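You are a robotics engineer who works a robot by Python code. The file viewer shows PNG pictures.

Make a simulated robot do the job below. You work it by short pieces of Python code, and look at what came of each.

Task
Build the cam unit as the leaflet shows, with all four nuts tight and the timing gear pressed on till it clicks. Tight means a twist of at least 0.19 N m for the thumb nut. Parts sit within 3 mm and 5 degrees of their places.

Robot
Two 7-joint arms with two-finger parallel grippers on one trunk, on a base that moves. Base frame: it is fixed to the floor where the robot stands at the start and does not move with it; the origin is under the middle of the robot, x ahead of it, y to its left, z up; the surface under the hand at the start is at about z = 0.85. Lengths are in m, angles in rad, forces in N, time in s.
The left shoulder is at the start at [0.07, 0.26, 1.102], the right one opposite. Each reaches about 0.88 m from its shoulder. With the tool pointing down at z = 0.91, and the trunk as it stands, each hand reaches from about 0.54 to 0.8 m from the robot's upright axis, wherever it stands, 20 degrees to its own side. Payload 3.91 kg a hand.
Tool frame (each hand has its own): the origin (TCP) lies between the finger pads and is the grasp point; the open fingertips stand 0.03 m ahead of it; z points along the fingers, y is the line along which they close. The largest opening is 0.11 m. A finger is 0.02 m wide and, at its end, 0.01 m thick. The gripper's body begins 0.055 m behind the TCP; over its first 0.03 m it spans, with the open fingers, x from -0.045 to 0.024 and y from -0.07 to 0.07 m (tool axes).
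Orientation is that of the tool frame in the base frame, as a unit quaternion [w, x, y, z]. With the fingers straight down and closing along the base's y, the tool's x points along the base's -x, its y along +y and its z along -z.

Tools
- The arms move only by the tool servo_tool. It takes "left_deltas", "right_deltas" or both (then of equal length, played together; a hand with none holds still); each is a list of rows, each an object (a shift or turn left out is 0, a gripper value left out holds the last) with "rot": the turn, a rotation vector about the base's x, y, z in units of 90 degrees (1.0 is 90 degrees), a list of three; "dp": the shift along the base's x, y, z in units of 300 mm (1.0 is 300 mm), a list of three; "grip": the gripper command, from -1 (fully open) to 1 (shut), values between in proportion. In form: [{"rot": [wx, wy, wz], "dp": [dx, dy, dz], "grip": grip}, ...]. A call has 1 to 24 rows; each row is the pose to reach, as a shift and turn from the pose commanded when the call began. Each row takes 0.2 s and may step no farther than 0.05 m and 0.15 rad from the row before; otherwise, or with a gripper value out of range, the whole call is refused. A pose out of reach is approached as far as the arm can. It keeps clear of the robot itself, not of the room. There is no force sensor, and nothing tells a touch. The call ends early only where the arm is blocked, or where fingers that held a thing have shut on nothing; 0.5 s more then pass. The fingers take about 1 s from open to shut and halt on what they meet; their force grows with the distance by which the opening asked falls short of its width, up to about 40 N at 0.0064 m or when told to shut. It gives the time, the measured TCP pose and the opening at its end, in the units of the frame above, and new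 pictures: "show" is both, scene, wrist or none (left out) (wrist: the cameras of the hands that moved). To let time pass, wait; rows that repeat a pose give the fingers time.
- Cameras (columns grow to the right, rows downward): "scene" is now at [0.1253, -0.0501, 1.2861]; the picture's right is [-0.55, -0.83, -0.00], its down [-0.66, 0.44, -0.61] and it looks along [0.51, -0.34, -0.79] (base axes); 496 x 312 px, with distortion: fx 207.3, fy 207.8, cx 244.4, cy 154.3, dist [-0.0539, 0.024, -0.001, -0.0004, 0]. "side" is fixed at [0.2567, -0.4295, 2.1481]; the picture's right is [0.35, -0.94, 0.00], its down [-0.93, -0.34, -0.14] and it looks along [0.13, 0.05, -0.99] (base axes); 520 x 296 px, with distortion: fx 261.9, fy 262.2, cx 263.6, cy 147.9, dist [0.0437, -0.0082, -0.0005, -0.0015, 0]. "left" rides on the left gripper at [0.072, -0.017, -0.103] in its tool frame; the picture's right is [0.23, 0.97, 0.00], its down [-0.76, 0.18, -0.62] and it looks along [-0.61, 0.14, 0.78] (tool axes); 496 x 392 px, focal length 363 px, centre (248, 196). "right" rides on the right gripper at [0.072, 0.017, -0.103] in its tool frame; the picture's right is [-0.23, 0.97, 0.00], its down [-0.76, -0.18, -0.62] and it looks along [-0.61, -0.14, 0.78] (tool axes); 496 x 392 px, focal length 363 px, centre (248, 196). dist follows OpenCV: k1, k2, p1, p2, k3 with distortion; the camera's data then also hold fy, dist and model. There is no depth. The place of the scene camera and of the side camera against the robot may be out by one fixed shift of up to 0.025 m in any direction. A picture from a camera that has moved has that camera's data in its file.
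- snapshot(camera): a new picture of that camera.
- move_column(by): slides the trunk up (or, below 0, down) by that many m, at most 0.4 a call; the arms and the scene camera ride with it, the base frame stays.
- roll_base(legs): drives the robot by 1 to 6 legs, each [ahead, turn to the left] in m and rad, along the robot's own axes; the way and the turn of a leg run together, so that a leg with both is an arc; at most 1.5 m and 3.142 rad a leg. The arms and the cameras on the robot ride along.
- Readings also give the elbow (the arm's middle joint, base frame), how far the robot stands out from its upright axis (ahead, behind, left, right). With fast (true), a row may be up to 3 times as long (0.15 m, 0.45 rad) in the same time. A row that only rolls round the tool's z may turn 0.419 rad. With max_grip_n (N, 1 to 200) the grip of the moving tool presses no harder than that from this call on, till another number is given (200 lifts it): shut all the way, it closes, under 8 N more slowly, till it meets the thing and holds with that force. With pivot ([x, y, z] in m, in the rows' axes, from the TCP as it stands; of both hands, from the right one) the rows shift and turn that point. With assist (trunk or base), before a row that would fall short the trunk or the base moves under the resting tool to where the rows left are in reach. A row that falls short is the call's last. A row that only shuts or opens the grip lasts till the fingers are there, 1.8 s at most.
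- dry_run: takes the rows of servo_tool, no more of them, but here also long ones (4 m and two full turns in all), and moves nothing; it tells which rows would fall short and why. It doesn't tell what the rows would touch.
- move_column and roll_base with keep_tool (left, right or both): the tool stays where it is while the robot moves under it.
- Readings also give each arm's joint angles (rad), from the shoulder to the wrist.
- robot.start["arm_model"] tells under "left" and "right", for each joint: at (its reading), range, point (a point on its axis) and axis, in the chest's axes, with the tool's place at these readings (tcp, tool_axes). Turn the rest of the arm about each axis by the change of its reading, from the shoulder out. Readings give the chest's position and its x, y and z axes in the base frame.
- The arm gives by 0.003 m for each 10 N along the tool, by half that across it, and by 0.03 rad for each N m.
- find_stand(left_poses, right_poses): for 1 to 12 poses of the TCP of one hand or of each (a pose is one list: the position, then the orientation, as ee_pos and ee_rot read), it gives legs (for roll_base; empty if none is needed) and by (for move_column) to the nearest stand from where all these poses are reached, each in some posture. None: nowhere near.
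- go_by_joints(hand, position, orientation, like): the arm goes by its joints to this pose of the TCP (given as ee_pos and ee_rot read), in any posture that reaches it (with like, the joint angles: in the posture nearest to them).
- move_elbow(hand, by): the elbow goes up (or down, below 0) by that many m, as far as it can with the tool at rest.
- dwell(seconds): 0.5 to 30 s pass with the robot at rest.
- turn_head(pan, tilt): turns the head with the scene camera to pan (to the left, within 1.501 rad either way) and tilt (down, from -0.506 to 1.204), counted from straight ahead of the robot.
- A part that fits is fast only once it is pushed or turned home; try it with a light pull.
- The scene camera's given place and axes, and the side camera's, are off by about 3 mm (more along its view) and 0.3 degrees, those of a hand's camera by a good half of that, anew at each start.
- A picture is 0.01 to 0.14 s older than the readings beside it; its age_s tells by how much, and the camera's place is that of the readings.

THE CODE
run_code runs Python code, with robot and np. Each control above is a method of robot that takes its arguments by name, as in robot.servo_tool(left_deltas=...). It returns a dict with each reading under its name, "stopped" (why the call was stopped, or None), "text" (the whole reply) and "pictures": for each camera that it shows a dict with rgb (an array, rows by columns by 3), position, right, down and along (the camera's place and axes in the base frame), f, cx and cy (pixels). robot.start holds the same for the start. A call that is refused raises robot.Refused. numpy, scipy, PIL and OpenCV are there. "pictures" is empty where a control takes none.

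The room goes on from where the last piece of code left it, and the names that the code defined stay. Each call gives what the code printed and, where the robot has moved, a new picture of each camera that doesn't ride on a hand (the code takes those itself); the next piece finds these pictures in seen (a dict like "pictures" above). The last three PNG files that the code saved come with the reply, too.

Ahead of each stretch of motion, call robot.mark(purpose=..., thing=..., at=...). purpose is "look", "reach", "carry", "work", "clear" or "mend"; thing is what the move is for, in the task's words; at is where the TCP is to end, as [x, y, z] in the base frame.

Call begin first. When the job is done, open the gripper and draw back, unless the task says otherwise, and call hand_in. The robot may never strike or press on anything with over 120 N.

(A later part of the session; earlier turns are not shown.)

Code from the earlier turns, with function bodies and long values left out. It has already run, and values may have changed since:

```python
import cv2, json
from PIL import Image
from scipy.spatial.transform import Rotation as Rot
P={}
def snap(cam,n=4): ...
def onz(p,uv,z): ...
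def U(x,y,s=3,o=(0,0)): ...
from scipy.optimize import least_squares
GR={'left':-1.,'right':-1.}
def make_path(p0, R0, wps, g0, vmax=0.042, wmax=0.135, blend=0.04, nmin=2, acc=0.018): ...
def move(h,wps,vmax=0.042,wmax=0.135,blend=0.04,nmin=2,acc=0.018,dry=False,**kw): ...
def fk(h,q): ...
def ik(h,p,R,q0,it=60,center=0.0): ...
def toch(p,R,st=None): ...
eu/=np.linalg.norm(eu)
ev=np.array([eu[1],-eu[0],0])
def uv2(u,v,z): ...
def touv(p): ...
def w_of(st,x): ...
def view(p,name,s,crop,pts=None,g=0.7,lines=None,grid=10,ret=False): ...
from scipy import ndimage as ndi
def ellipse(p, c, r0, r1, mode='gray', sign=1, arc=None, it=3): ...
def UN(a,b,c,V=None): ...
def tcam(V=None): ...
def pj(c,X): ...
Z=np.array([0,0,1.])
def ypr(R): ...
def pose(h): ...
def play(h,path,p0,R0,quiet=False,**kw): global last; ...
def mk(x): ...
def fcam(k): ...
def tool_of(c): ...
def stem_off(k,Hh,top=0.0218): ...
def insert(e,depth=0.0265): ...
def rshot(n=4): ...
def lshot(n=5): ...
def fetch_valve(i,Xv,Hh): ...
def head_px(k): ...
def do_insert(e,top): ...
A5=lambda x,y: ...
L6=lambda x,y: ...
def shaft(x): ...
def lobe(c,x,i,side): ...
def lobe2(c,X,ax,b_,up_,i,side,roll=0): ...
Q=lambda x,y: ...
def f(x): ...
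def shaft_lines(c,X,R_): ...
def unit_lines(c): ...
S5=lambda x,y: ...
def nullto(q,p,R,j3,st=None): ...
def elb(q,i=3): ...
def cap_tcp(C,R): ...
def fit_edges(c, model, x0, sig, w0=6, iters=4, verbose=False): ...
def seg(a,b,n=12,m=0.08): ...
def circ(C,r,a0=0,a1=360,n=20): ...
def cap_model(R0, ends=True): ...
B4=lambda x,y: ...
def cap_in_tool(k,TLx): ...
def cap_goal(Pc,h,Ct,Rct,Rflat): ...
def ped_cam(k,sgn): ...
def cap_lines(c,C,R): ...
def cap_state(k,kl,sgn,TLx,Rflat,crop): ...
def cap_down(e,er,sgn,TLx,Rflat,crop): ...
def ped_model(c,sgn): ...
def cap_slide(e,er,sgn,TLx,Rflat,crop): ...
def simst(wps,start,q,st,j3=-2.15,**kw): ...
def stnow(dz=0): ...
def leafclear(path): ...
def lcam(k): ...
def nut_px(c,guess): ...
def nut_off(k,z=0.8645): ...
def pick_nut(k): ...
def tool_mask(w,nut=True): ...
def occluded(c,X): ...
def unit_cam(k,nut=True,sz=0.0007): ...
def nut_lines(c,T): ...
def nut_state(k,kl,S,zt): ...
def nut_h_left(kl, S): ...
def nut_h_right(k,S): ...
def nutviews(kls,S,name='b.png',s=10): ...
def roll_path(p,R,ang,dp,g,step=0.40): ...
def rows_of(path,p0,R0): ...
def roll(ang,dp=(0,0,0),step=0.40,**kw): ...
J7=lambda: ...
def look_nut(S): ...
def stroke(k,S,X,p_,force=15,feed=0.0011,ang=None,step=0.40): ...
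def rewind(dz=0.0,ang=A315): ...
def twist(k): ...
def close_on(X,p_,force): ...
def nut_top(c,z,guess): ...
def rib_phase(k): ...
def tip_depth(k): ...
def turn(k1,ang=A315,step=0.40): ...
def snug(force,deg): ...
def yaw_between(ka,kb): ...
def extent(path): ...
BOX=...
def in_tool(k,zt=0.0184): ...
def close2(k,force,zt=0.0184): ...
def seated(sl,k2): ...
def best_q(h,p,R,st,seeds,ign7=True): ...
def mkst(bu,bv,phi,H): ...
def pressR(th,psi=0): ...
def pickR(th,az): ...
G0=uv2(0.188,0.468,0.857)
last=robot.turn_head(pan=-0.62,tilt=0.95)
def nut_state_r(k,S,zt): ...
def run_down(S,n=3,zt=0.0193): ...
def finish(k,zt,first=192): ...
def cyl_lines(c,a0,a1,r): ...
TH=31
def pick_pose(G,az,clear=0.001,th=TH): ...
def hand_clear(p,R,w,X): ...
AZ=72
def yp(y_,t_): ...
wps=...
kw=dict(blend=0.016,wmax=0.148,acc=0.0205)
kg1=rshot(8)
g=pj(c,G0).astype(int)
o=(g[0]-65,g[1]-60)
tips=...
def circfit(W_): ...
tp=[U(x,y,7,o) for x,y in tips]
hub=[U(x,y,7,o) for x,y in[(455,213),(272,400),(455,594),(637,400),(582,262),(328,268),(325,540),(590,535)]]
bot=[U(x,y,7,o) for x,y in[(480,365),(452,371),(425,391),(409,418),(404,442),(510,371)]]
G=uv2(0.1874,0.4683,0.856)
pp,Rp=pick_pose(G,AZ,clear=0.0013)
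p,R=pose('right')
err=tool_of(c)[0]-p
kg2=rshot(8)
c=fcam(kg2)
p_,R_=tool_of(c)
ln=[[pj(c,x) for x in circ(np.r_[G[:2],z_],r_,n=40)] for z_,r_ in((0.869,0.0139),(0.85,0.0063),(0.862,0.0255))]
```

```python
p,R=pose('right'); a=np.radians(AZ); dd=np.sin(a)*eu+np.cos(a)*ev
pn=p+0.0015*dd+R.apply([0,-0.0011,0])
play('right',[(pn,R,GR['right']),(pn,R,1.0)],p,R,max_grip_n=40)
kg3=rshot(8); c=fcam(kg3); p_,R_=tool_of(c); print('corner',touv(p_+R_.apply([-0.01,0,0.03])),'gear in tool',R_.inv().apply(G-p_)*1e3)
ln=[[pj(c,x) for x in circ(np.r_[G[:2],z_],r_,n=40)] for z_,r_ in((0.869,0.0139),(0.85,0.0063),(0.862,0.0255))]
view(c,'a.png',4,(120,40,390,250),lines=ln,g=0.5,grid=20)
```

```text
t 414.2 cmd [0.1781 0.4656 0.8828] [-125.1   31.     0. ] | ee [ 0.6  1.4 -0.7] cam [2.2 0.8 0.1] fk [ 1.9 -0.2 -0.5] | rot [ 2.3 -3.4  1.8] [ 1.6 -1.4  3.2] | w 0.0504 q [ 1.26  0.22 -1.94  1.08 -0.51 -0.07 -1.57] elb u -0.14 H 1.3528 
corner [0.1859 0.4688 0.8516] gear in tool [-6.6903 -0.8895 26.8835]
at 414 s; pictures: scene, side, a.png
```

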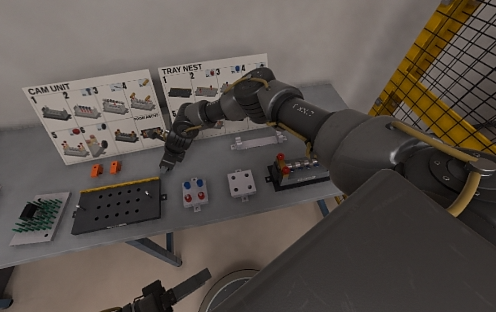

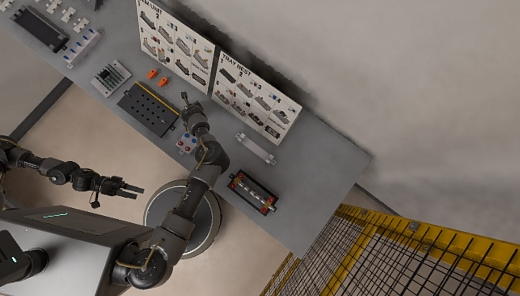

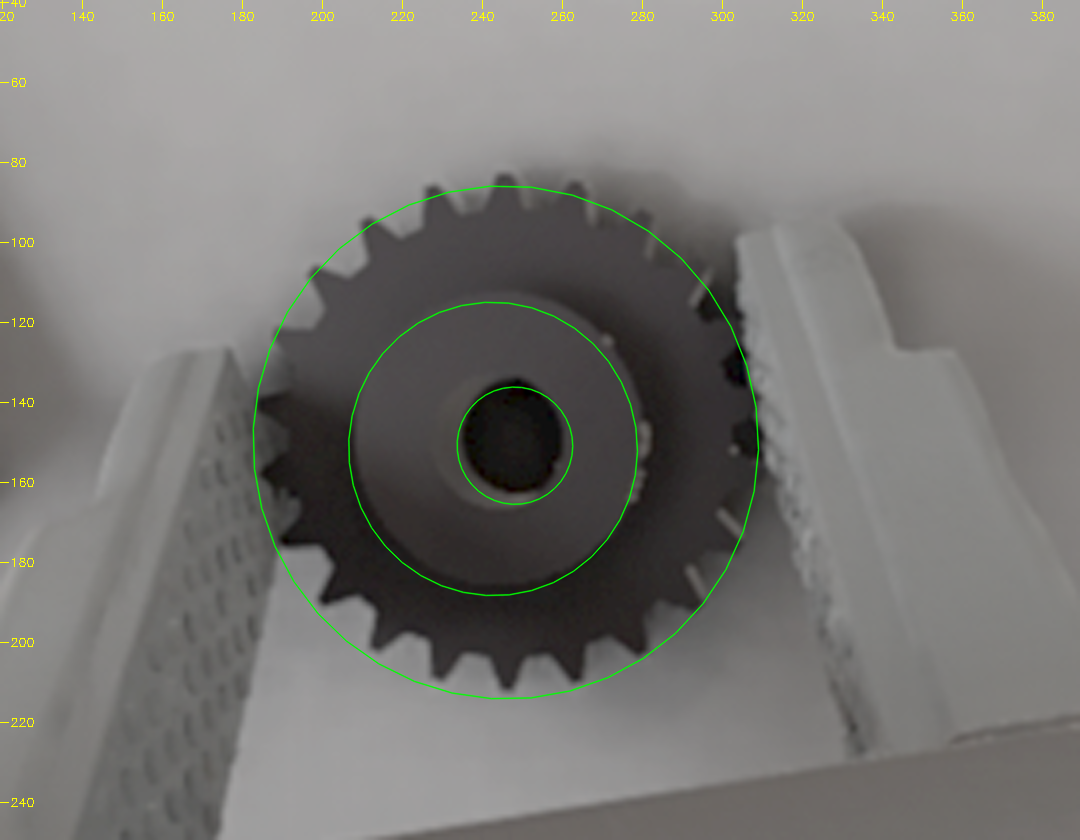

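```python
Rpress=pressR(TH)
robot.mark(purpose='carry',thing='timing gear',at=(UN(-0.135,0,0)-Rpress.apply([-0.009,0,0.032])).tolist())
p,R=pose('right'); move('right',[(p+Z*0.03-dd*0.005,R)],vmax=0.016,acc=0.007)
kg4=rshot(8); view(P[kg4],'a.png',6,(160,65,335,230),g=0.5,grid=20)
```

```text
t 415.3 cmd [0.1733 0.4641 0.9128] [-125.1   31.     0. ] | ee [ 2.8 -0.6 -0.5] cam [ 1.1 -0.7 -0.9] fk [ 1.9 -0.1 -0.1] | rot [ 2.3 -3.4  1.8] [ 1.5 -2.3  2.9] | w 0.0504 q [ 1.32  0.27 -1.92  1.19 -0.56 -0.11 -1.54] elb u -0.15 H 1.3528
at 415 s; pictures: scene, side, a.png
```

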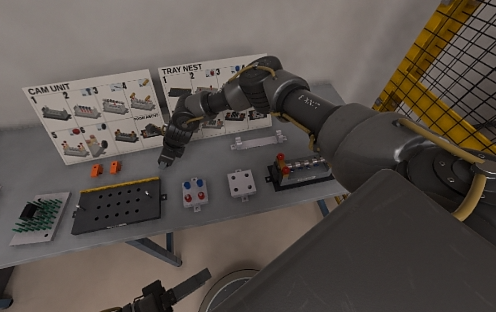

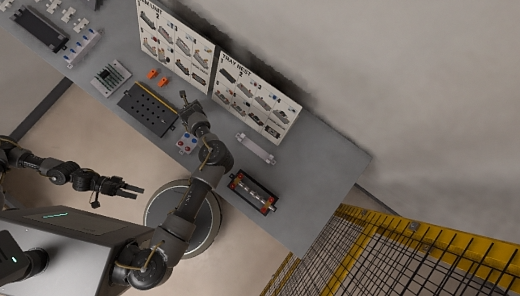

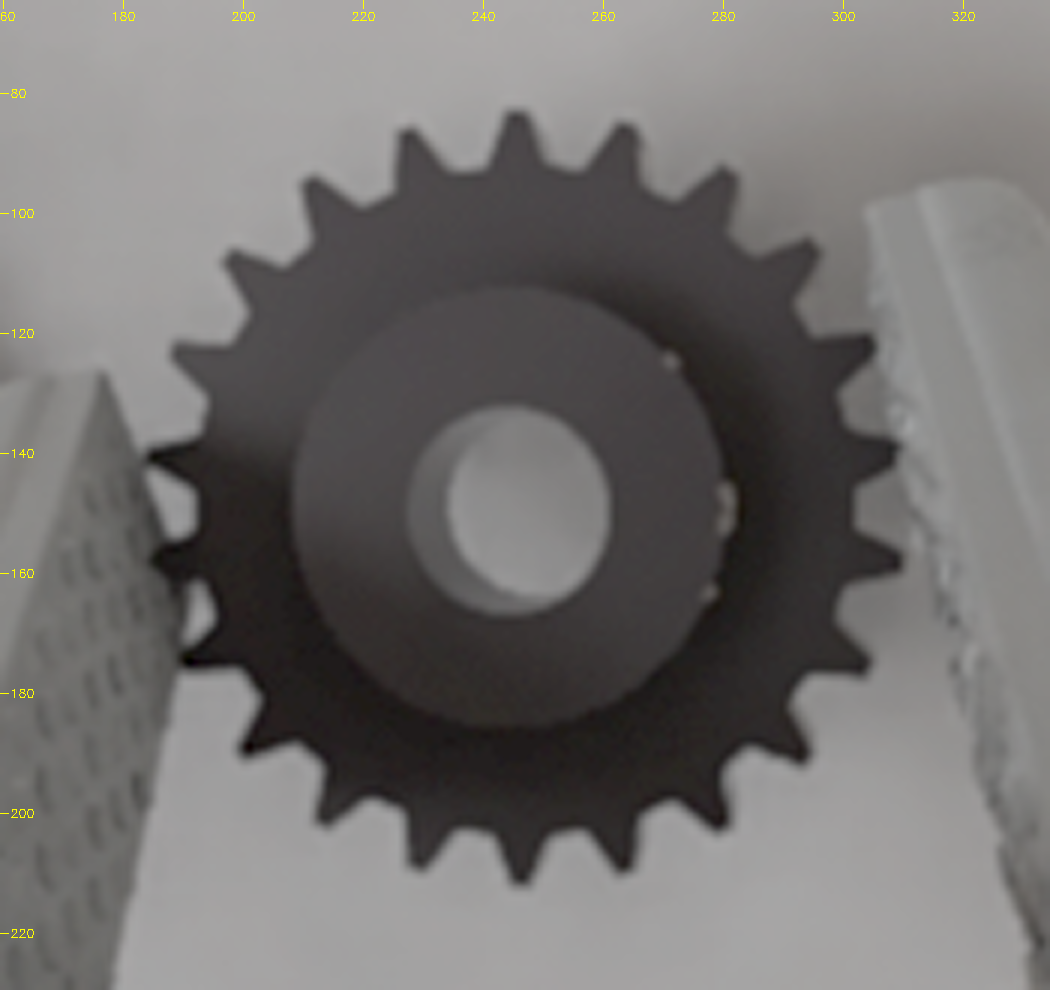

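```python
pA,RA=tool_of(fcam(kg3)); C0=RA.inv().apply(np.r_[G[:2],0.85]-pA); A0=RA.inv().apply(-Z); print(C0,A0)
def gear_frame(x):
    a=Rot.from_rotvec([0,x[3],0]).apply(np.array([-np.sin(np.radians(TH)),0,np.cos(np.radians(TH))])); ey=np.array([0,1.,0]); ex=np.cross(ey,a)
    a=Rot.from_rotvec(ex*x[4]).apply(a); ey=np.cross(a,ex); ex0=np.cross([0,1.,0],A0)
    return C0+x[0]*ex0+x[1]*np.array([0,1.,0])+x[2]*A0,a,ex,ey
def gear_model(x):
    C,a,ex,ey=gear_frame(x); cr=lambda O,r,a0,a1,n:np.array([O+r*(np.cos(t)*ex+np.sin(t)*ey) for t in np.radians(np.linspace(a0,a1,n))])
    return [(cr(C,x[6],185,335,20),'gray',1.5),(cr(C-a*x[5],x[6],10,165,20),'gray',1.5),(cr(C-a*x[5],x[6],200,320,16),'gray',0.8),(cr(C-a*x[5],x[7],-30,60,14),'gray',0.5),(cr(C-a*x[5],x[7],150,290,20),'gray',0.5)]
def gear_fit(k,x0,sig):
    c=tcam()|{'rgb':P[k]['rgb']}; x,L_=fit_edges(c,gear_model,np.array(x0,float),sig,w0=3); C,a,ex,ey=gear_frame(x)
    print('C',C*1e3,'tilt',np.degrees(x[3:5]),'h,r,R',x[5:]*1e3); return x,L_
xg,L_=gear_fit(kg4,[0.0014,0.0005,0,0.02,0,0.019,0.0066,0.0139],[.002,.002,.0003,.05,.003,.003,.001,.001])
view(P[kg4],'a.png',8,(195,100,295,200),lines=L_,g=0.5,grid=20)
Cg,Ag,exg,eyg=gear_frame(xg)
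ax=UN(1,0,0)-UN(0,0,0)
def press_pose(a_,Cg,Ag,psi=0):
    Rb=pressR(TH,psi); v_=Rb.apply(Ag); w_=np.cross(v_,ax); R=Rot.from_rotvec(w_/np.linalg.norm(w_)*np.arcsin(np.linalg.norm(w_)))*Rb
    return UN(a_,0,0)-R.apply(Cg),R
p,R=pose('right'); q=np.array(last['right_joint angles']); st=stnow()
for psi in(0,-15):
    pe,Re=press_pose(-0.150,Cg,Ag,psi); print(touv(pe),ypr(Re),'low',min(x[2] for x in pe+Re.apply(BOX)))
    def rollR(tilt,az,rl): return pickR(tilt,az)*Rot.from_euler('z',rl,degrees=True)
    wps=[(uv2(0.10,0.44,0.985),rollR(28,75,20)),(uv2(-0.15,0.41,1.035),rollR(25,85,75)),(uv2(-0.42,0.36,1.035),rollR(38,90,135)),(uv2(-0.505,0.33,1.0),rollR(52,90,166)),(pe,Re)]
    s1,q1=simst(wps,(p,R),q,st,wmax=0.148); path=make_path(p,R,wps,1.0,wmax=0.148); print(leafclear(path),extent(path))
```

```text
[-0.0098 -0.0009  0.032 ] [-0.5128  0.0011  0.8585]
edge fit: n 90 mean px 0.15
C [-9.0835 -0.2214 32.4448] tilt [-0.0456  0.006 ] h,r,R [17.7418  6.5047 13.9556]
[-0.5027  0.3241  0.93  ] [ 72.7672 -58.9544   0.0001] low 0.8821646492747484
n 24 err 0.0001 marg [1.2  0.71 0.45 0.54 0.54 0.63 1.51] elb u min -0.583 q [ 0.05  1.35 -1.33  0.86  0.79  1.38  1.21] elb [-0.55  0.16  1.24] J5 [-0.66  0.25  1.06] J6 [-0.67  0.32  1.03]
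0.096 min u -0.688 max v 0.534
[-0.5027  0.3218  0.9296] [ 96.0325 -55.8479 -27.4535] low 0.8717897705475687
n 24 err 0.0053 marg [1.08 0.71 0.   0.54 0.14 0.73 1.51] elb u min -0.583 q [-0.08  1.27 -1.27  0.73  1.23  1.27  1.34] elb [-0.55  0.14  1.21] J5 [-0.68  0.22  1.03] J6 [-0.67  0.3   1.02]
0.096 min u -0.689 max v 0.534
at 415 s; pictures: a.png
```

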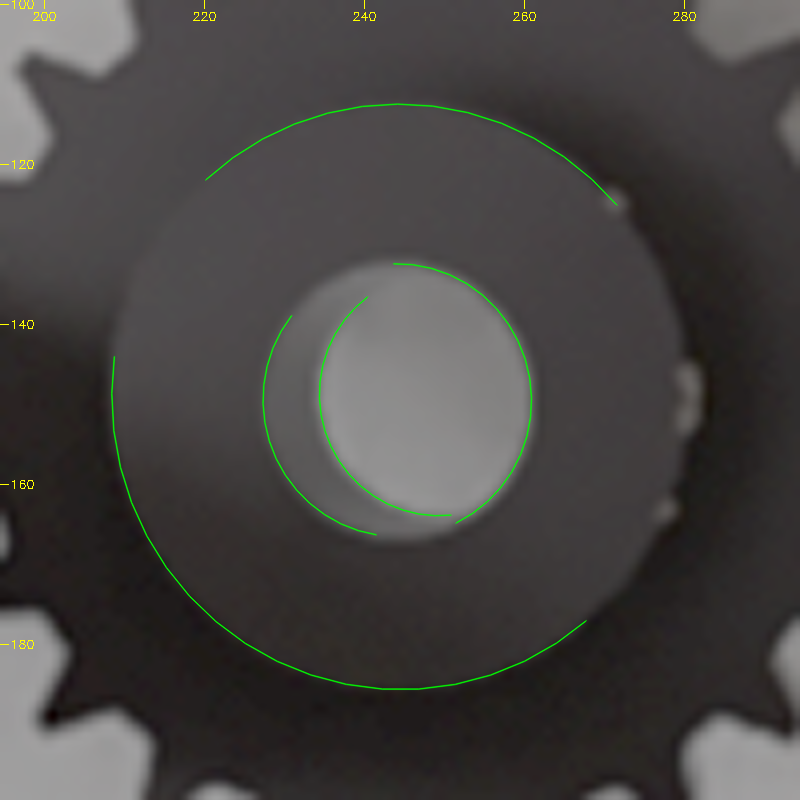

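```python
pe,Re=press_pose(-0.140,Cg,Ag,0)
wps=[(uv2(0.10,0.44,0.985),rollR(28,75,18)),(uv2(-0.15,0.41,1.03),rollR(25,85,72)),(uv2(-0.41,0.36,1.035),rollR(38,90,132)),(uv2(-0.495,0.33,1.005),rollR(52,90,164)),(pe,Re)]
kw=dict(wmax=0.148,acc=0.02)
path=make_path(p,R,wps,1.0,**kw); s1,q1=simst(wps,(p,R),q,st,**kw)
GP=np.array([Cg-Ag*h_+0.026*(np.cos(t)*exg+np.sin(t)*eyg) for h_ in(0,0.012) for t in np.linspace(0,6.28,24)]+[[x_,y_,0.03] for x_ in(-.01,.01) for y_ in(-.037,.037)])
def dbox(X,lo,hi): return np.linalg.norm(np.maximum(0,np.maximum(np.array(lo)-X,X-np.array(hi))),axis=-1).min()
qq=q.copy()
for p_,R_,g_ in path:
    X=np.array([touv(x) for x in p_+R_.apply(np.vstack([GP,BOX]))]); pc,Rc=toch(p_,R_,st); qq,e_=ik('right',pc,Rc,qq,40); F=fk('right',qq)[2]
    print(touv(p_).round(3),'unit',round(dbox(X,[-.42,.285,.85],[-.2,.365,.955]),3),'nose',round(dbox(X,[-.449,.316,.912],[-.42,.334,.93]),3),'u elb/J5/J6',[round(touv(w_of(st,F[i]))[0],2) for i in(3,4,5)])
d=move('right',wps,dry=True,**kw)
```

```text
n 24 err 0.0001 marg [1.28 0.72 0.19 0.54 0.54 0.68 1.51] elb u min -0.583 q [ 0.13  1.35 -1.46  0.88  0.9   1.33  1.29] elb [-0.55  0.16  1.24] J5 [-0.66  0.25  1.06] J6 [-0.66  0.32  1.03]
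[0.163 0.461 0.923] unit 0.283 nose 0.501 u elb/J5/J6 [np.float64(-0.17), np.float64(0.03), np.float64(0.07)]
[0.138 0.453 0.947] unit 0.259 nose 0.476 u elb/J5/J6 [np.float64(-0.2), np.float64(0.01), np.float64(0.05)]
[0.109 0.444 0.973] unit 0.234 nose 0.448 u elb/J5/J6 [np.float64(-0.23), np.float64(-0.02), np.float64(0.02)]
[0.075 0.437 0.989] unit 0.206 nose 0.415 u elb/J5/J6 [np.float64(-0.27), np.float64(-0.05), np.float64(-0.01)]
[0.035 0.432 0.997] unit 0.172 nose 0.378 u elb/J5/J6 [np.float64(-0.3), np.float64(-0.08), np.float64(-0.05)]
[-0.004  0.427  1.004] unit 0.137 nose 0.342 u elb/J5/J6 [np.float64(-0.34), np.float64(-0.12), np.float64(-0.09)]
[-0.044  0.423  1.011] unit 0.108 nose 0.308 u elb/J5/J6 [np.float64(-0.38), np.float64(-0.16), np.float64(-0.13)]
[-0.084  0.418  1.018] unit 0.091 nose 0.275 u elb/J5/J6 [np.float64(-0.41), np.float64(-0.2), np.float64(-0.16)]
[-0.123  0.413  1.025] unit 0.08 nose 0.243 u elb/J5/J6 [np.float64(-0.44), np.float64(-0.24), np.float64(-0.2)]
[-0.162  0.407  1.03 ] unit 0.054 nose 0.213 u elb/J5/J6 [np.float64(-0.47), np.float64(-0.28), np.float64(-0.24)]
[-0.199  0.401  1.031] unit 0.042 nose 0.185 u elb/J5/J6 [np.float64(-0.5), np.float64(-0.32), np.float64(-0.29)]
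[-0.237  0.393  1.032] unit 0.036 nose 0.162 u elb/J5/J6 [np.float64(-0.53), np.float64(-0.36), np.float64(-0.33)]
[-0.274  0.386  1.032] unit 0.035 nose 0.145 u elb/J5/J6 [np.float64(-0.55), np.float64(-0.4), np.float64(-0.37)]
[-0.311  0.379  1.033] unit 0.034 nose 0.117 u elb/J5/J6 [np.float64(-0.56), np.float64(-0.44), np.float64(-0.41)]
[-0.348  0.372  1.034] unit 0.033 nose 0.087 u elb/J5/J6 [np.float64(-0.57), np.float64(-0.48), np.float64(-0.46)]
[-0.385  0.365  1.034] unit 0.034 nose 0.066 u elb/J5/J6 [np.float64(-0.58), np.float64(-0.51), np.float64(-0.5)]
[-0.415  0.358  1.032] unit 0.032 nose 0.058 u elb/J5/J6 [np.float64(-0.58), np.float64(-0.54), np.float64(-0.54)]
[-0.437  0.351  1.026] unit 0.027 nose 0.053 u elb/J5/J6 [np.float64(-0.58), np.float64(-0.57), np.float64(-0.56)]
[-0.457  0.343  1.018] unit 0.026 nose 0.047 u elb/J5/J6 [np.float64(-0.58), np.float64(-0.59), np.float64(-0.59)]
[-0.477  0.336  1.011] unit 0.035 nose 0.041 u elb/J5/J6 [np.float64(-0.58), np.float64(-0.61), np.float64(-0.62)]
[-0.491  0.331  0.996] unit 0.041 nose 0.031 u elb/J5/J6 [np.float64(-0.58), np.float64(-0.63), np.float64(-0.64)]
[-0.494  0.327  0.967] unit 0.04 nose 0.014 u elb/J5/J6 [np.float64(-0.57), np.float64(-0.65), np.float64(-0.65)]
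[-0.493  0.325  0.94 ] unit 0.04 nose 0.013 u elb/J5/J6 [np.float64(-0.55), np.float64(-0.66), np.float64(-0.65)]
[-0.493  0.324  0.93 ] unit 0.04 nose 0.017 u elb/J5/J6 [np.float64(-0.55), np.float64(-0.66), np.float64(-0.66)]
24 rows; every row is in reach
at 415 s; pictures: scene, side
```

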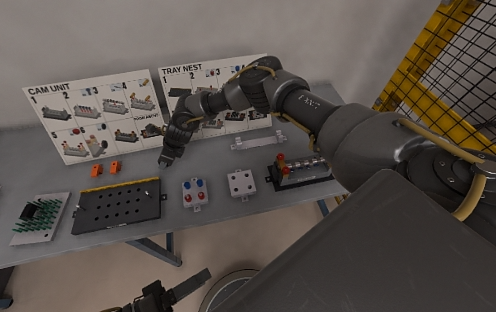

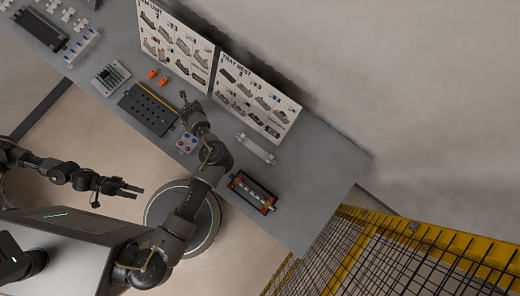

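```python
wps=wps[:-1]+[(pe+Z*0.045,Re)]
move('right',wps,**kw)
kg5=rshot(8); c=fcam(kg5)
def face_lines(c):
    return cyl_lines(c,-0.1288,-0.1288,0.004)+cyl_lines(c,-0.1258,-0.1258,0.0062)+cyl_lines(c,-0.1108,-0.1108,0.009)
view(c,'a.png',2.5,(0,0,496,290),lines=face_lines(c),grid=20); view(snap('side'),'b.png',5,(220,150,420,296),grid=20)
```

```text
t 421.8 cmd [-0.4927  0.3241  0.975 ] [ 72.8 -59.    0. ] | ee [ 0.2  0.3 -1.6] cam [ 0.   0.3 -0.8] fk [ 0.5  0.7 -0.2] | rot [ 4.8 -1.3  3.6] [2.7 1.2 4.4] | w 0.0504 q [ 0.42  1.5  -1.77  1.08  0.84  1.27  1.23] elb u -0.57 H 1.3516
at 422 s; pictures: scene, side, a.png, b.png
```

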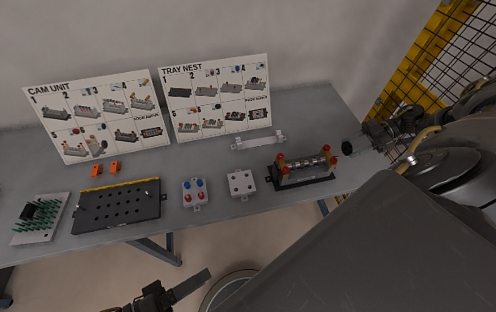

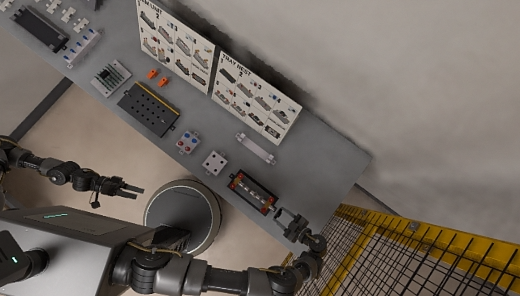

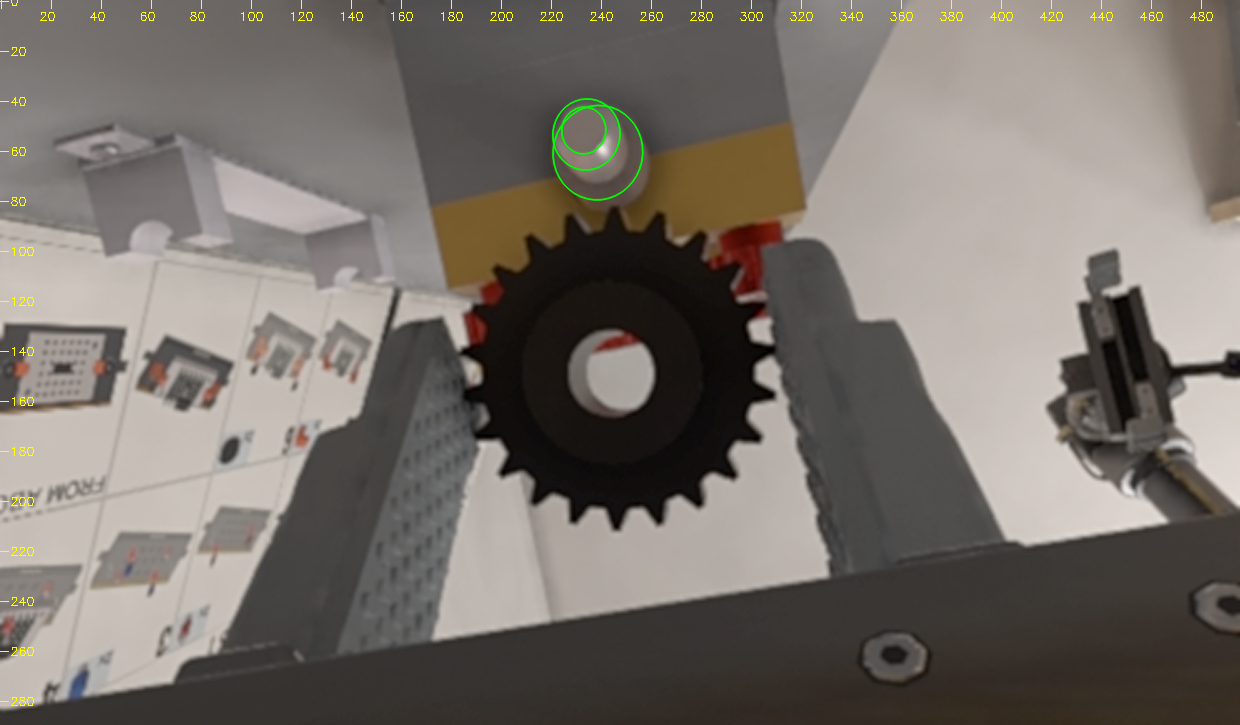

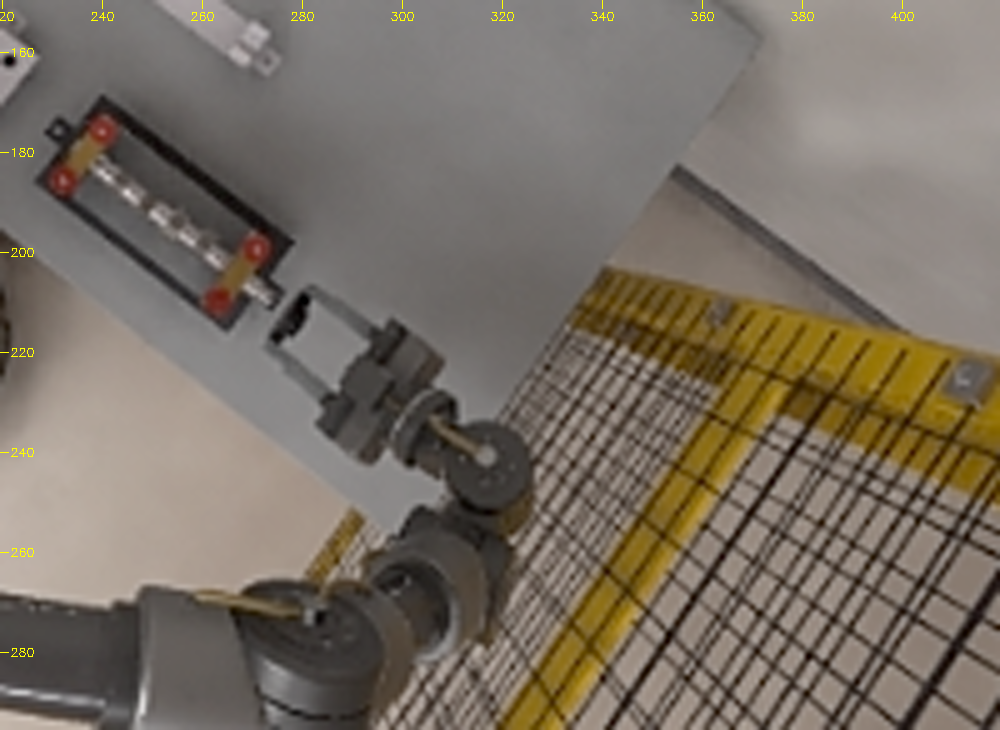

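```python
SIG=[.001,.001,.0001,.05,.003,.00001,.0002,.0002]
xg2,L_=gear_fit(kg5,xg,SIG); assert abs(xg2[3])<0.04
view(c,'b.png',12,(210,28,270,90),lines=face_lines(c),grid=20)
p,R=pose('right'); err=tool_of(c)[0]-p; print(touv(err))
rerr=(tool_of(c)[1]*R.inv()).as_rotvec(); print(touv(rerr))
p1,R1=press_pose(-0.134,Cg,Ag,0)
move('right',[(pe+Z*0.012-err,R1),(p1-err,R1)],vmax=0.016,acc=0.006,blend=0.006)
kg6=rshot(8); c=fcam(kg6); xg2,L_=gear_fit(kg6,xg,SIG)
p_,R_=tool_of(c); print('gear face - nose tip',touv(p_+R_.apply(Cg)-UN(-0.1288,0,0))*1e3)
Image.fromarray(np.hstack([view(c,'',12,(220,124,272,176),lines=ln_,g=0.6,ret=True) for ln_ in(None,face_lines(c)[:1]+list(L_))])).save('a.png')
```

```text
edge fit: n 90 mean px 0.21
C [-8.9547 -0.1893 32.5178] tilt [-0.2666 -0.1596] h,r,R [17.7421  6.5739 13.9222]
[ 0.0001  0.0003 -0.0012]
[0.0034 0.0004 0.0041]
t 423.6 cmd [-0.4868  0.3238  0.9312] [ 72.8 -59.    0. ] | ee [-0.3 -0.7 -1.7] cam [-0.9  1.  -2.5] fk [ 0.1  0.8 -1.7] | rot [2.9 2.9 2.1] [2.  2.6 2.6] | w 0.0504 q [ 0.2   1.38 -1.55  0.93  0.86  1.29  1.25] elb u -0.55 H 1.3516 
edge fit: n 89 mean px 0.35
C [-8.877   0.0661 32.5633] tilt [ 0.1228 -0.9766] h,r,R [17.7422  6.5598 13.9282]
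gear face - nose tip [-5.9066 -0.2323 -0.8402]
at 424 s; pictures: scene, side, b.png, a.png
```

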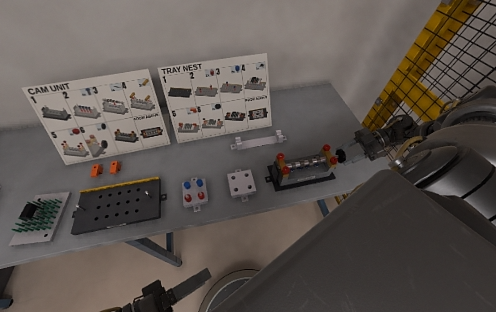

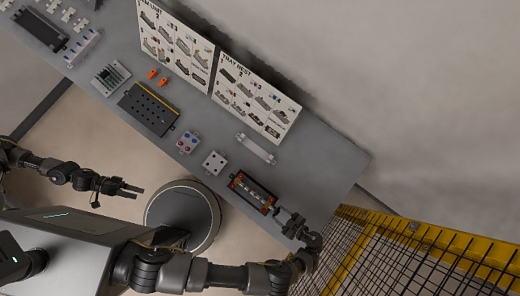

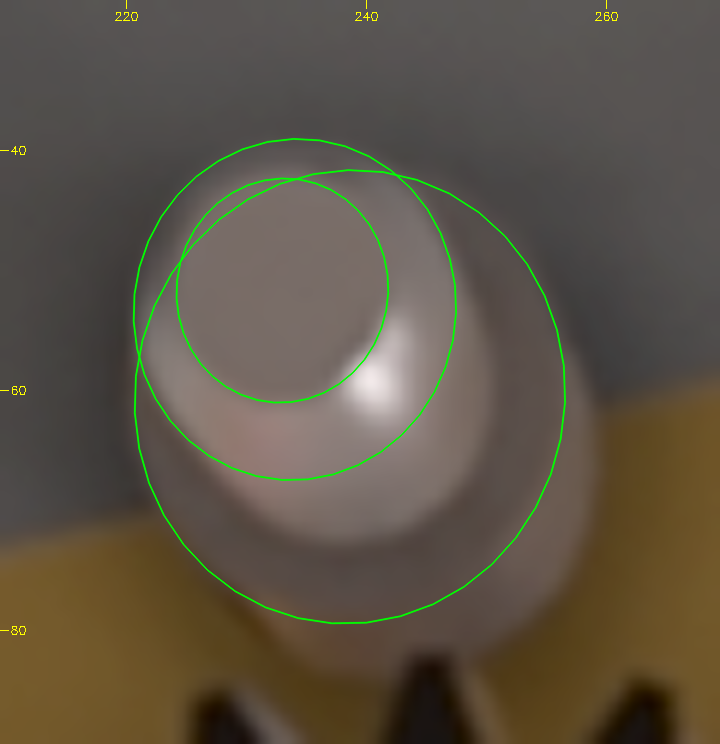

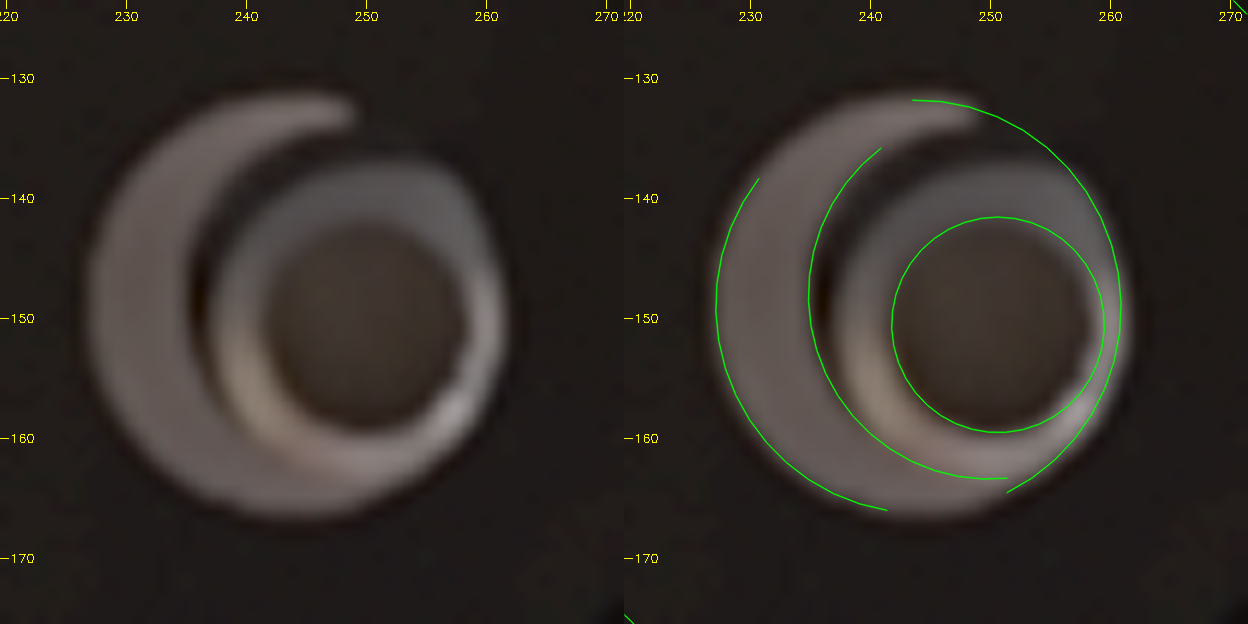

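```python
p,R=pose('right'); d=uv2(0,0.00045,0.0009)
robot.mark(purpose='work',thing='timing gear',at=(p+d+ax*0.024).tolist())
move('right',[(p+d+ax*0.004,R),(p+d+ax*0.018,R)],vmax=0.005,acc=0.004,blend=0.001)
def gear_look(name='a.png'):
    k=rshot(8); c=fcam(k); x,L_=gear_fit(k,xg,[.002,.001,.003,.08,.003,.00001,.0001,.00003]); p_,R_=tool_of(c); pc_,Rc_=pose('right')
    print(k,'gear face - shoulder (if no slip)',touv(p_+R_.apply(Cg)-UN(-0.1108,0,0))*1e3,'cmd',touv(pc_+Rc_.apply(Cg)-UN(-0.1108,0,0))*1e3,'w',P[k]['w'])
    a1=view(c,'',12,(220,124,272,176),lines=face_lines(c)[:1],g=0.6,ret=True); a2=view(c,'',3,(140,40,348,248),lines=L_,g=0.6,ret=True,grid=20)
    Image.fromarray(np.hstack([a1,a2])).save(name); return k,x
kg7,x7=gear_look()
```

```text
t 424.8 cmd [-0.4688  0.3243  0.9321] [ 72.8 -59.    0. ] | ee [-0.4 -1.2 -0.8] cam [-1.  -0.4 -2.7] fk [ 0.7  0.1 -1.3] | rot [2.9 2.9 2.1] [0.2 2.2 2.8] | w 0.0504 q [ 0.44  1.41 -1.82  1.05  0.82  1.2   1.18] elb u -0.55 H 1.3515 
edge fit: n 90 mean px 0.31
C [-9.1384 -0.4435 33.0785] tilt [0.2028 0.0944] h,r,R [17.7416  6.4927 13.9572]
r271 gear face - shoulder (if no slip) [-5.9916 -0.729   0.4415] cmd [-5.3065  0.1547  2.0742] w 0.0504
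at 425 s; pictures: scene, side, a.png
```

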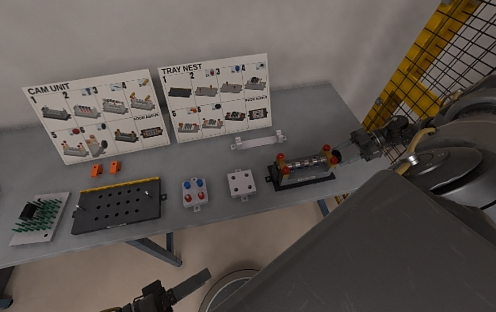

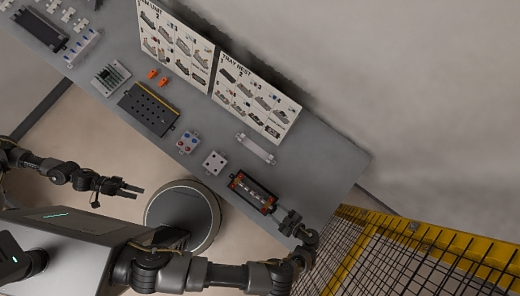

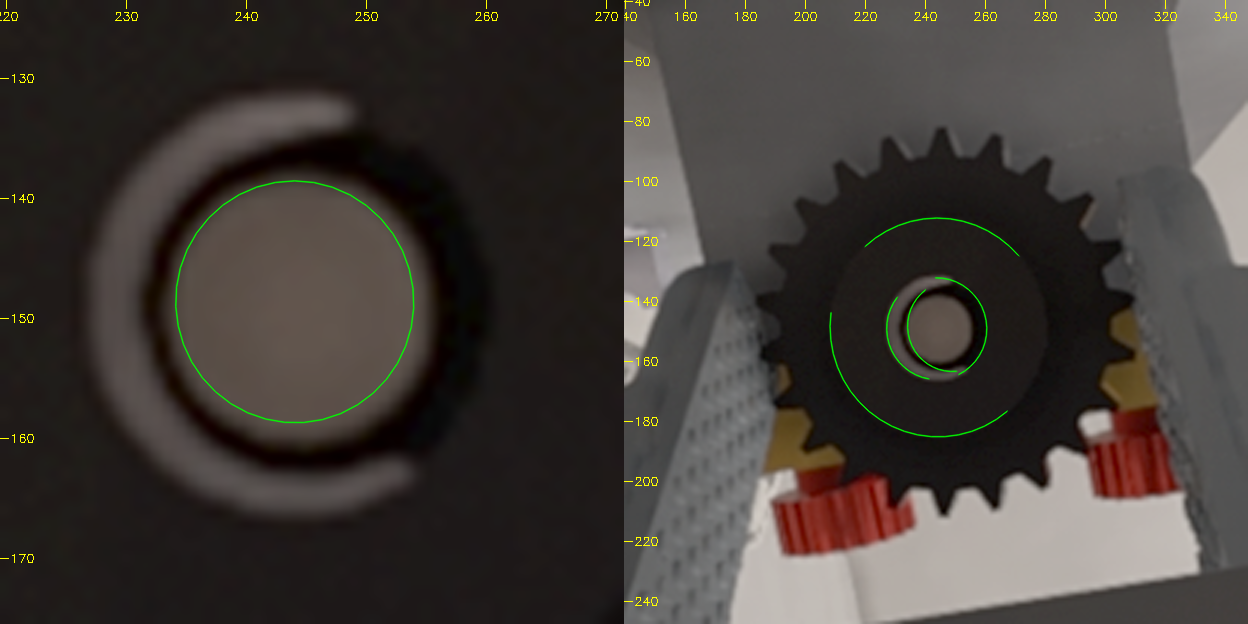

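```python
p,R=pose('right'); p_free=p+ax*0.006+uv2(0,0.0003,0)
PD=ax-0.2*Z
move('right',[(p_free,R),(p_free+PD*0.004,R)],vmax=0.003,acc=0.003,blend=0.001)
kg8,x8=gear_look()
```

```text
t 426.0 cmd [-0.4588  0.3247  0.9313] [ 72.8 -59.    0. ] | ee [-4.  -1.  -0.2] cam [-4.8 -0.4 -1.6] fk [-3.1 -0.9  0.3] | rot [2.1 1.  0.2] [2.3 0.8 1.4] | w 0.0504 q [ 0.55  1.43 -1.94  1.1   0.76  1.17  1.13] elb u -0.56 H 1.3519 
edge fit: n 90 mean px 0.38
C [-8.8419 -0.4296 33.0502] tilt [0.8422 0.0994] h,r,R [17.7416  6.4847 13.9574]
r272 gear face - shoulder (if no slip) [ 0.3075 -0.2858  0.4289] cmd [4.6934 0.4799 1.2742] w 0.0504
at 426 s; pictures: scene, side, a.png
```

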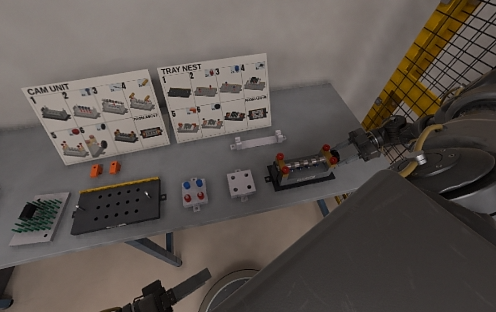

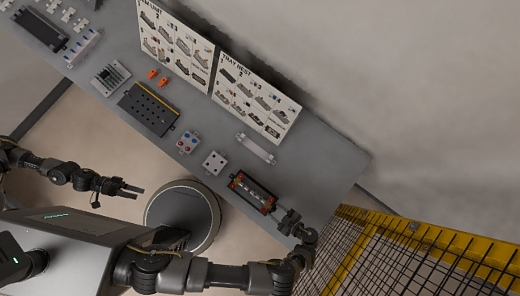

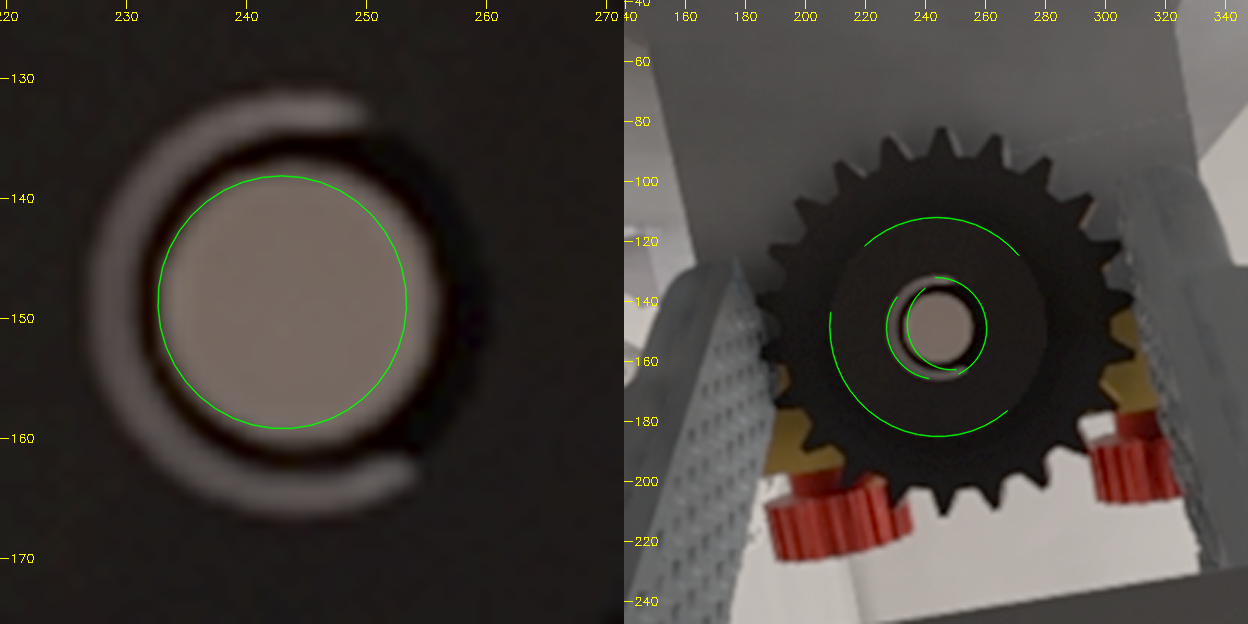

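```python
def scale_between(ka,kb,part='unit'):
    m=np.zeros((392,496),np.uint8); Y,X=np.mgrid[:392,:496]; r=np.hypot(X-246,Y-148)
    if part=='unit':
        m[200:232,183:240]=1; m[178:212,290:316]=1; m[20:118,146:178]=1; m[20:88,310:340]=1; m[r<69]=0
    else: m[(r>50)&(r<68)&(Y<118)&(X<298)]=1; m[(r>50)&(r<68)&(Y>190)&(X>242)&(X<288)]=1
    f=lambda k:cv2.GaussianBlur(P[k]['rgb'][...,1].astype(np.float32),(0,0),1.0); A,B=f(ka),f(kb); ys,xs=np.nonzero(m)
    def res(x):
        dx,dy=xs-246.,ys-148.; return ndi.map_coordinates(B,[148+dy*(1+x[0])+x[2]+x[3]*dx,246+dx*(1+x[0])+x[1]-x[3]*dy],order=1)*(1+x[4])+x[5]-A[ys,xs]
    s_=least_squares(res,np.array([1e-4,0.01,0.01,0,0,0]),x_scale=[.01,1,1,.01,.05,3],loss='soft_l1',f_scale=3)
    D=163 if part=='unit' else 140
    return round(D*s_.x[0]/(1+s_.x[0]),2),(s_.x[1:3]*D/363).round(2),round(np.degrees(s_.x[3]),2)
print('7->8',scale_between(kg7,kg8),scale_between(kg7,kg8,'gear'))
p,R=pose('right'); move('right',[(p_free+PD*0.008,R)],vmax=0.002,acc=0.002)
kg9,x9=gear_look(); print('8->9',scale_between(kg8,kg9),scale_between(kg8,kg9,'gear'))
```

```text
7->8 (np.float64(4.77), array([-0.19, -0.04]), np.float64(0.03)) (np.float64(-0.03), array([-0.01, -0.01]), np.float64(-0.01))
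t 426.9 cmd [-0.4548  0.3247  0.9305] [ 72.8 -59.    0. ] | ee [-7.9 -1.1  0.7] cam [-7.9 -0.3  1.1] fk [-7.6 -1.1  0.3] | rot [ 1.  -2.   1.4] [-0.7 -2.9  2.7] | w 0.0504 q [ 0.62  1.42 -2.03  1.1   0.81  1.15  1.17] elb u -0.55 H 1.3507 
edge fit: n 90 mean px 0.38
C [-9.0408 -0.4969 33.3709] tilt [0.6474 0.1166] h,r,R [17.7416  6.4981 13.9565]
r273 gear face - shoulder (if no slip) [ 0.7589 -0.2766  1.3125] cmd [8.6934 0.49   0.4742] w 0.0504
8->9 (np.float64(0.03), array([0.05, 0.08]), np.float64(0.05)) (np.float64(-0.01), array([-0.,  0.]), np.float64(0.07))
at 427 s; pictures: scene, side, a.png
```

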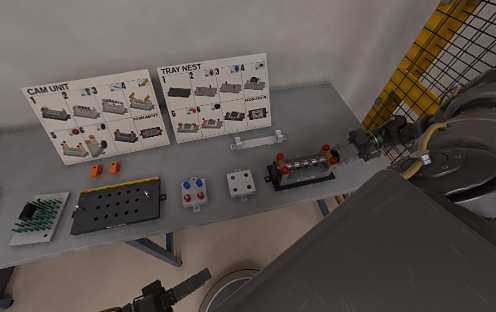

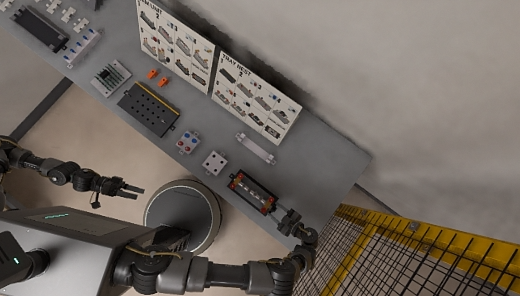

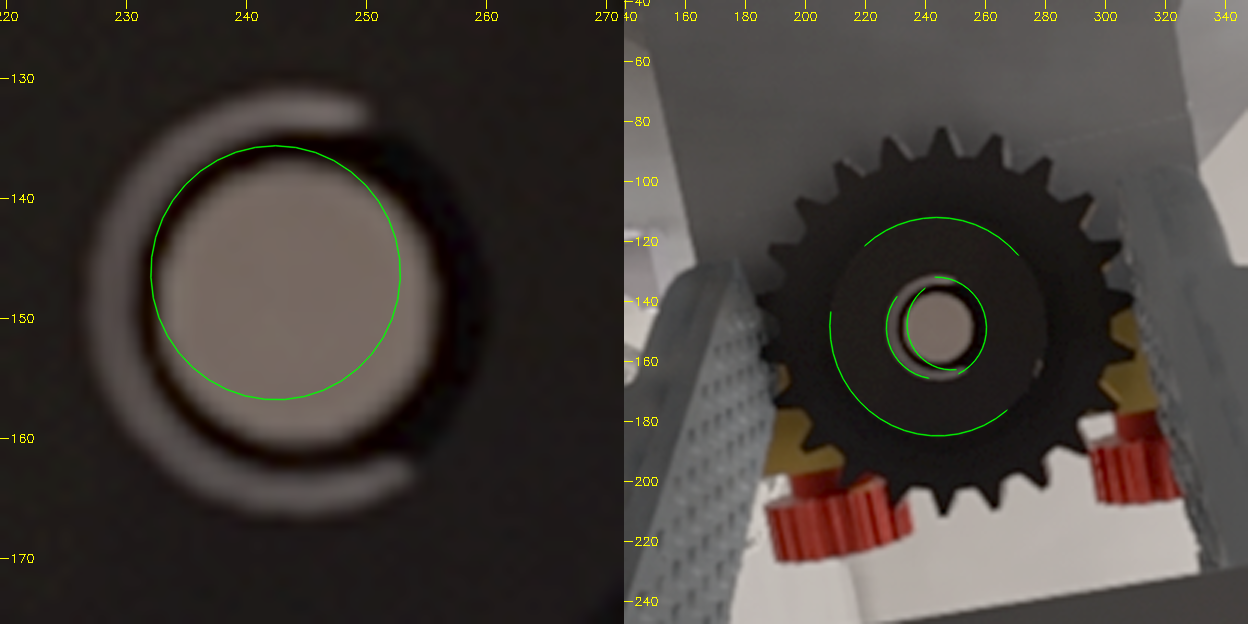

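```python
p,R=pose('right'); move('right',[(p_free,R),(p_free-PD*0.0025,R)],vmax=0.003,acc=0.002,blend=0.001)
kg10,x10=gear_look(); print('9->10',scale_between(kg9,kg10),scale_between(kg9,kg10,'gear'))
```

```text
t 428.3 cmd [-0.4653  0.3246  0.9326] [ 72.8 -59.    0. ] | ee [ 1.5 -0.3 -2.5] cam [ 0.3  0.8 -2.2] fk [ 0.7 -0.2 -0.9] | rot [4.6 1.9 4.8] [ 3.7 -1.9  3.9] | w 0.0504 q [ 0.53  1.41 -1.94  1.06  0.85  1.18  1.2 ] elb u -0.55 H 1.3511 
edge fit: n 90 mean px 0.38
C [-8.7646 -0.3865 32.8955] tilt [0.7905 0.1164] h,r,R [17.7416  6.4808 13.9579]
r274 gear face - shoulder (if no slip) [-0.9488  0.5721  0.2026] cmd [-1.8065  0.4635  2.5742] w 0.0504
9->10 (np.float64(-0.9), array([ 0.27, -0.13]), np.float64(-0.17)) (np.float64(0.09), array([0.02, 0.  ]), np.float64(0.01))
at 428 s; pictures: scene, side, a.png
```

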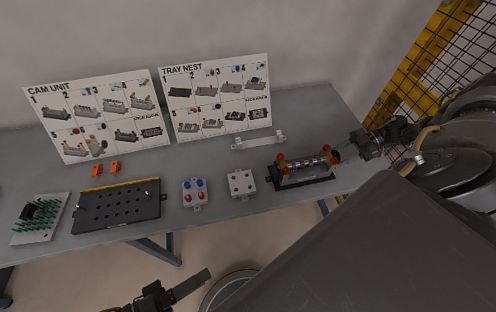

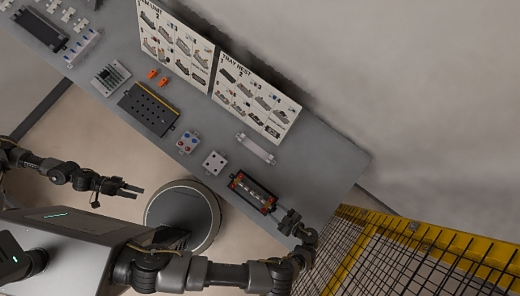

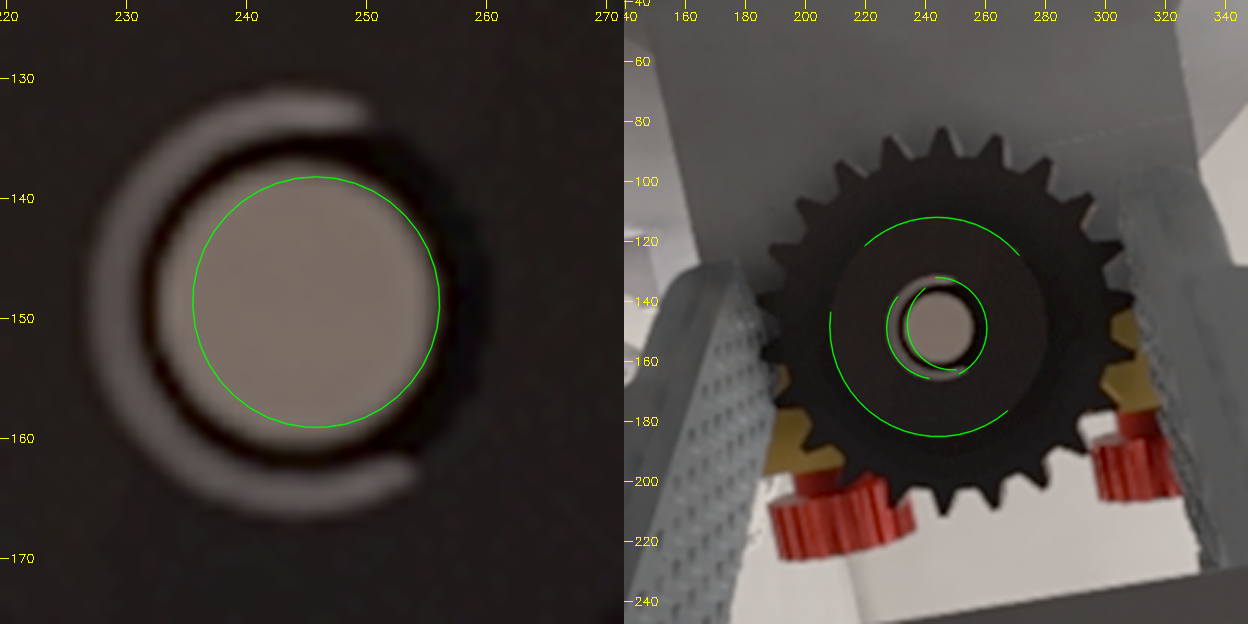

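```python
p,R=pose('right'); move('right',[(p_free-PD*0.0043,R)],vmax=0.002,acc=0.002)
kg11,x11=gear_look(); print('10->11',scale_between(kg10,kg11),scale_between(kg10,kg11,'gear'))
for k_ in(kg7,kg8,kg9,kg10,kg11):
    cc,(A_,B_),_=ellipse(P[k_],(244.3,148.7),8,14,sign=-1); print(k_,cc.round(2),round((A_+B_)/2,3))
```

```text
t 429.0 cmd [-0.4671  0.3246  0.9329] [ 72.8 -59.    0. ] | ee [ 2.9  0.  -1.2] cam [ 2.3  1.4 -3.4] fk [ 2.8 -0.5 -1.8] | rot [4.6 1.9 4.8] [1.3 0.3 3.8] | w 0.0504 q [ 0.51  1.41 -1.92  1.06  0.85  1.18  1.21] elb u -0.55 H 1.351 
edge fit: n 90 mean px 0.37
C [-8.8371 -0.3975 33.0105] tilt [0.8178 0.1076] h,r,R [17.7416  6.4906 13.9572]
r275 gear face - shoulder (if no slip) [-0.9713  1.0091  0.659 ] cmd [-3.6065  0.459   2.9342] w 0.0504
10->11 (np.float64(-0.56), array([ 0.22, -0.03]), np.float64(0.03)) (np.float64(-0.01), array([0.01, 0.01]), np.float64(0.01))
r271 [244.48 149.27] 21.634
r272 [244.24 148.88] 22.572
r273 [244.2  148.82] 22.599
r274 [244.32 148.9 ] 22.604
r275 [244.33 148.91] 22.592
at 429 s; pictures: scene, side, a.png
```

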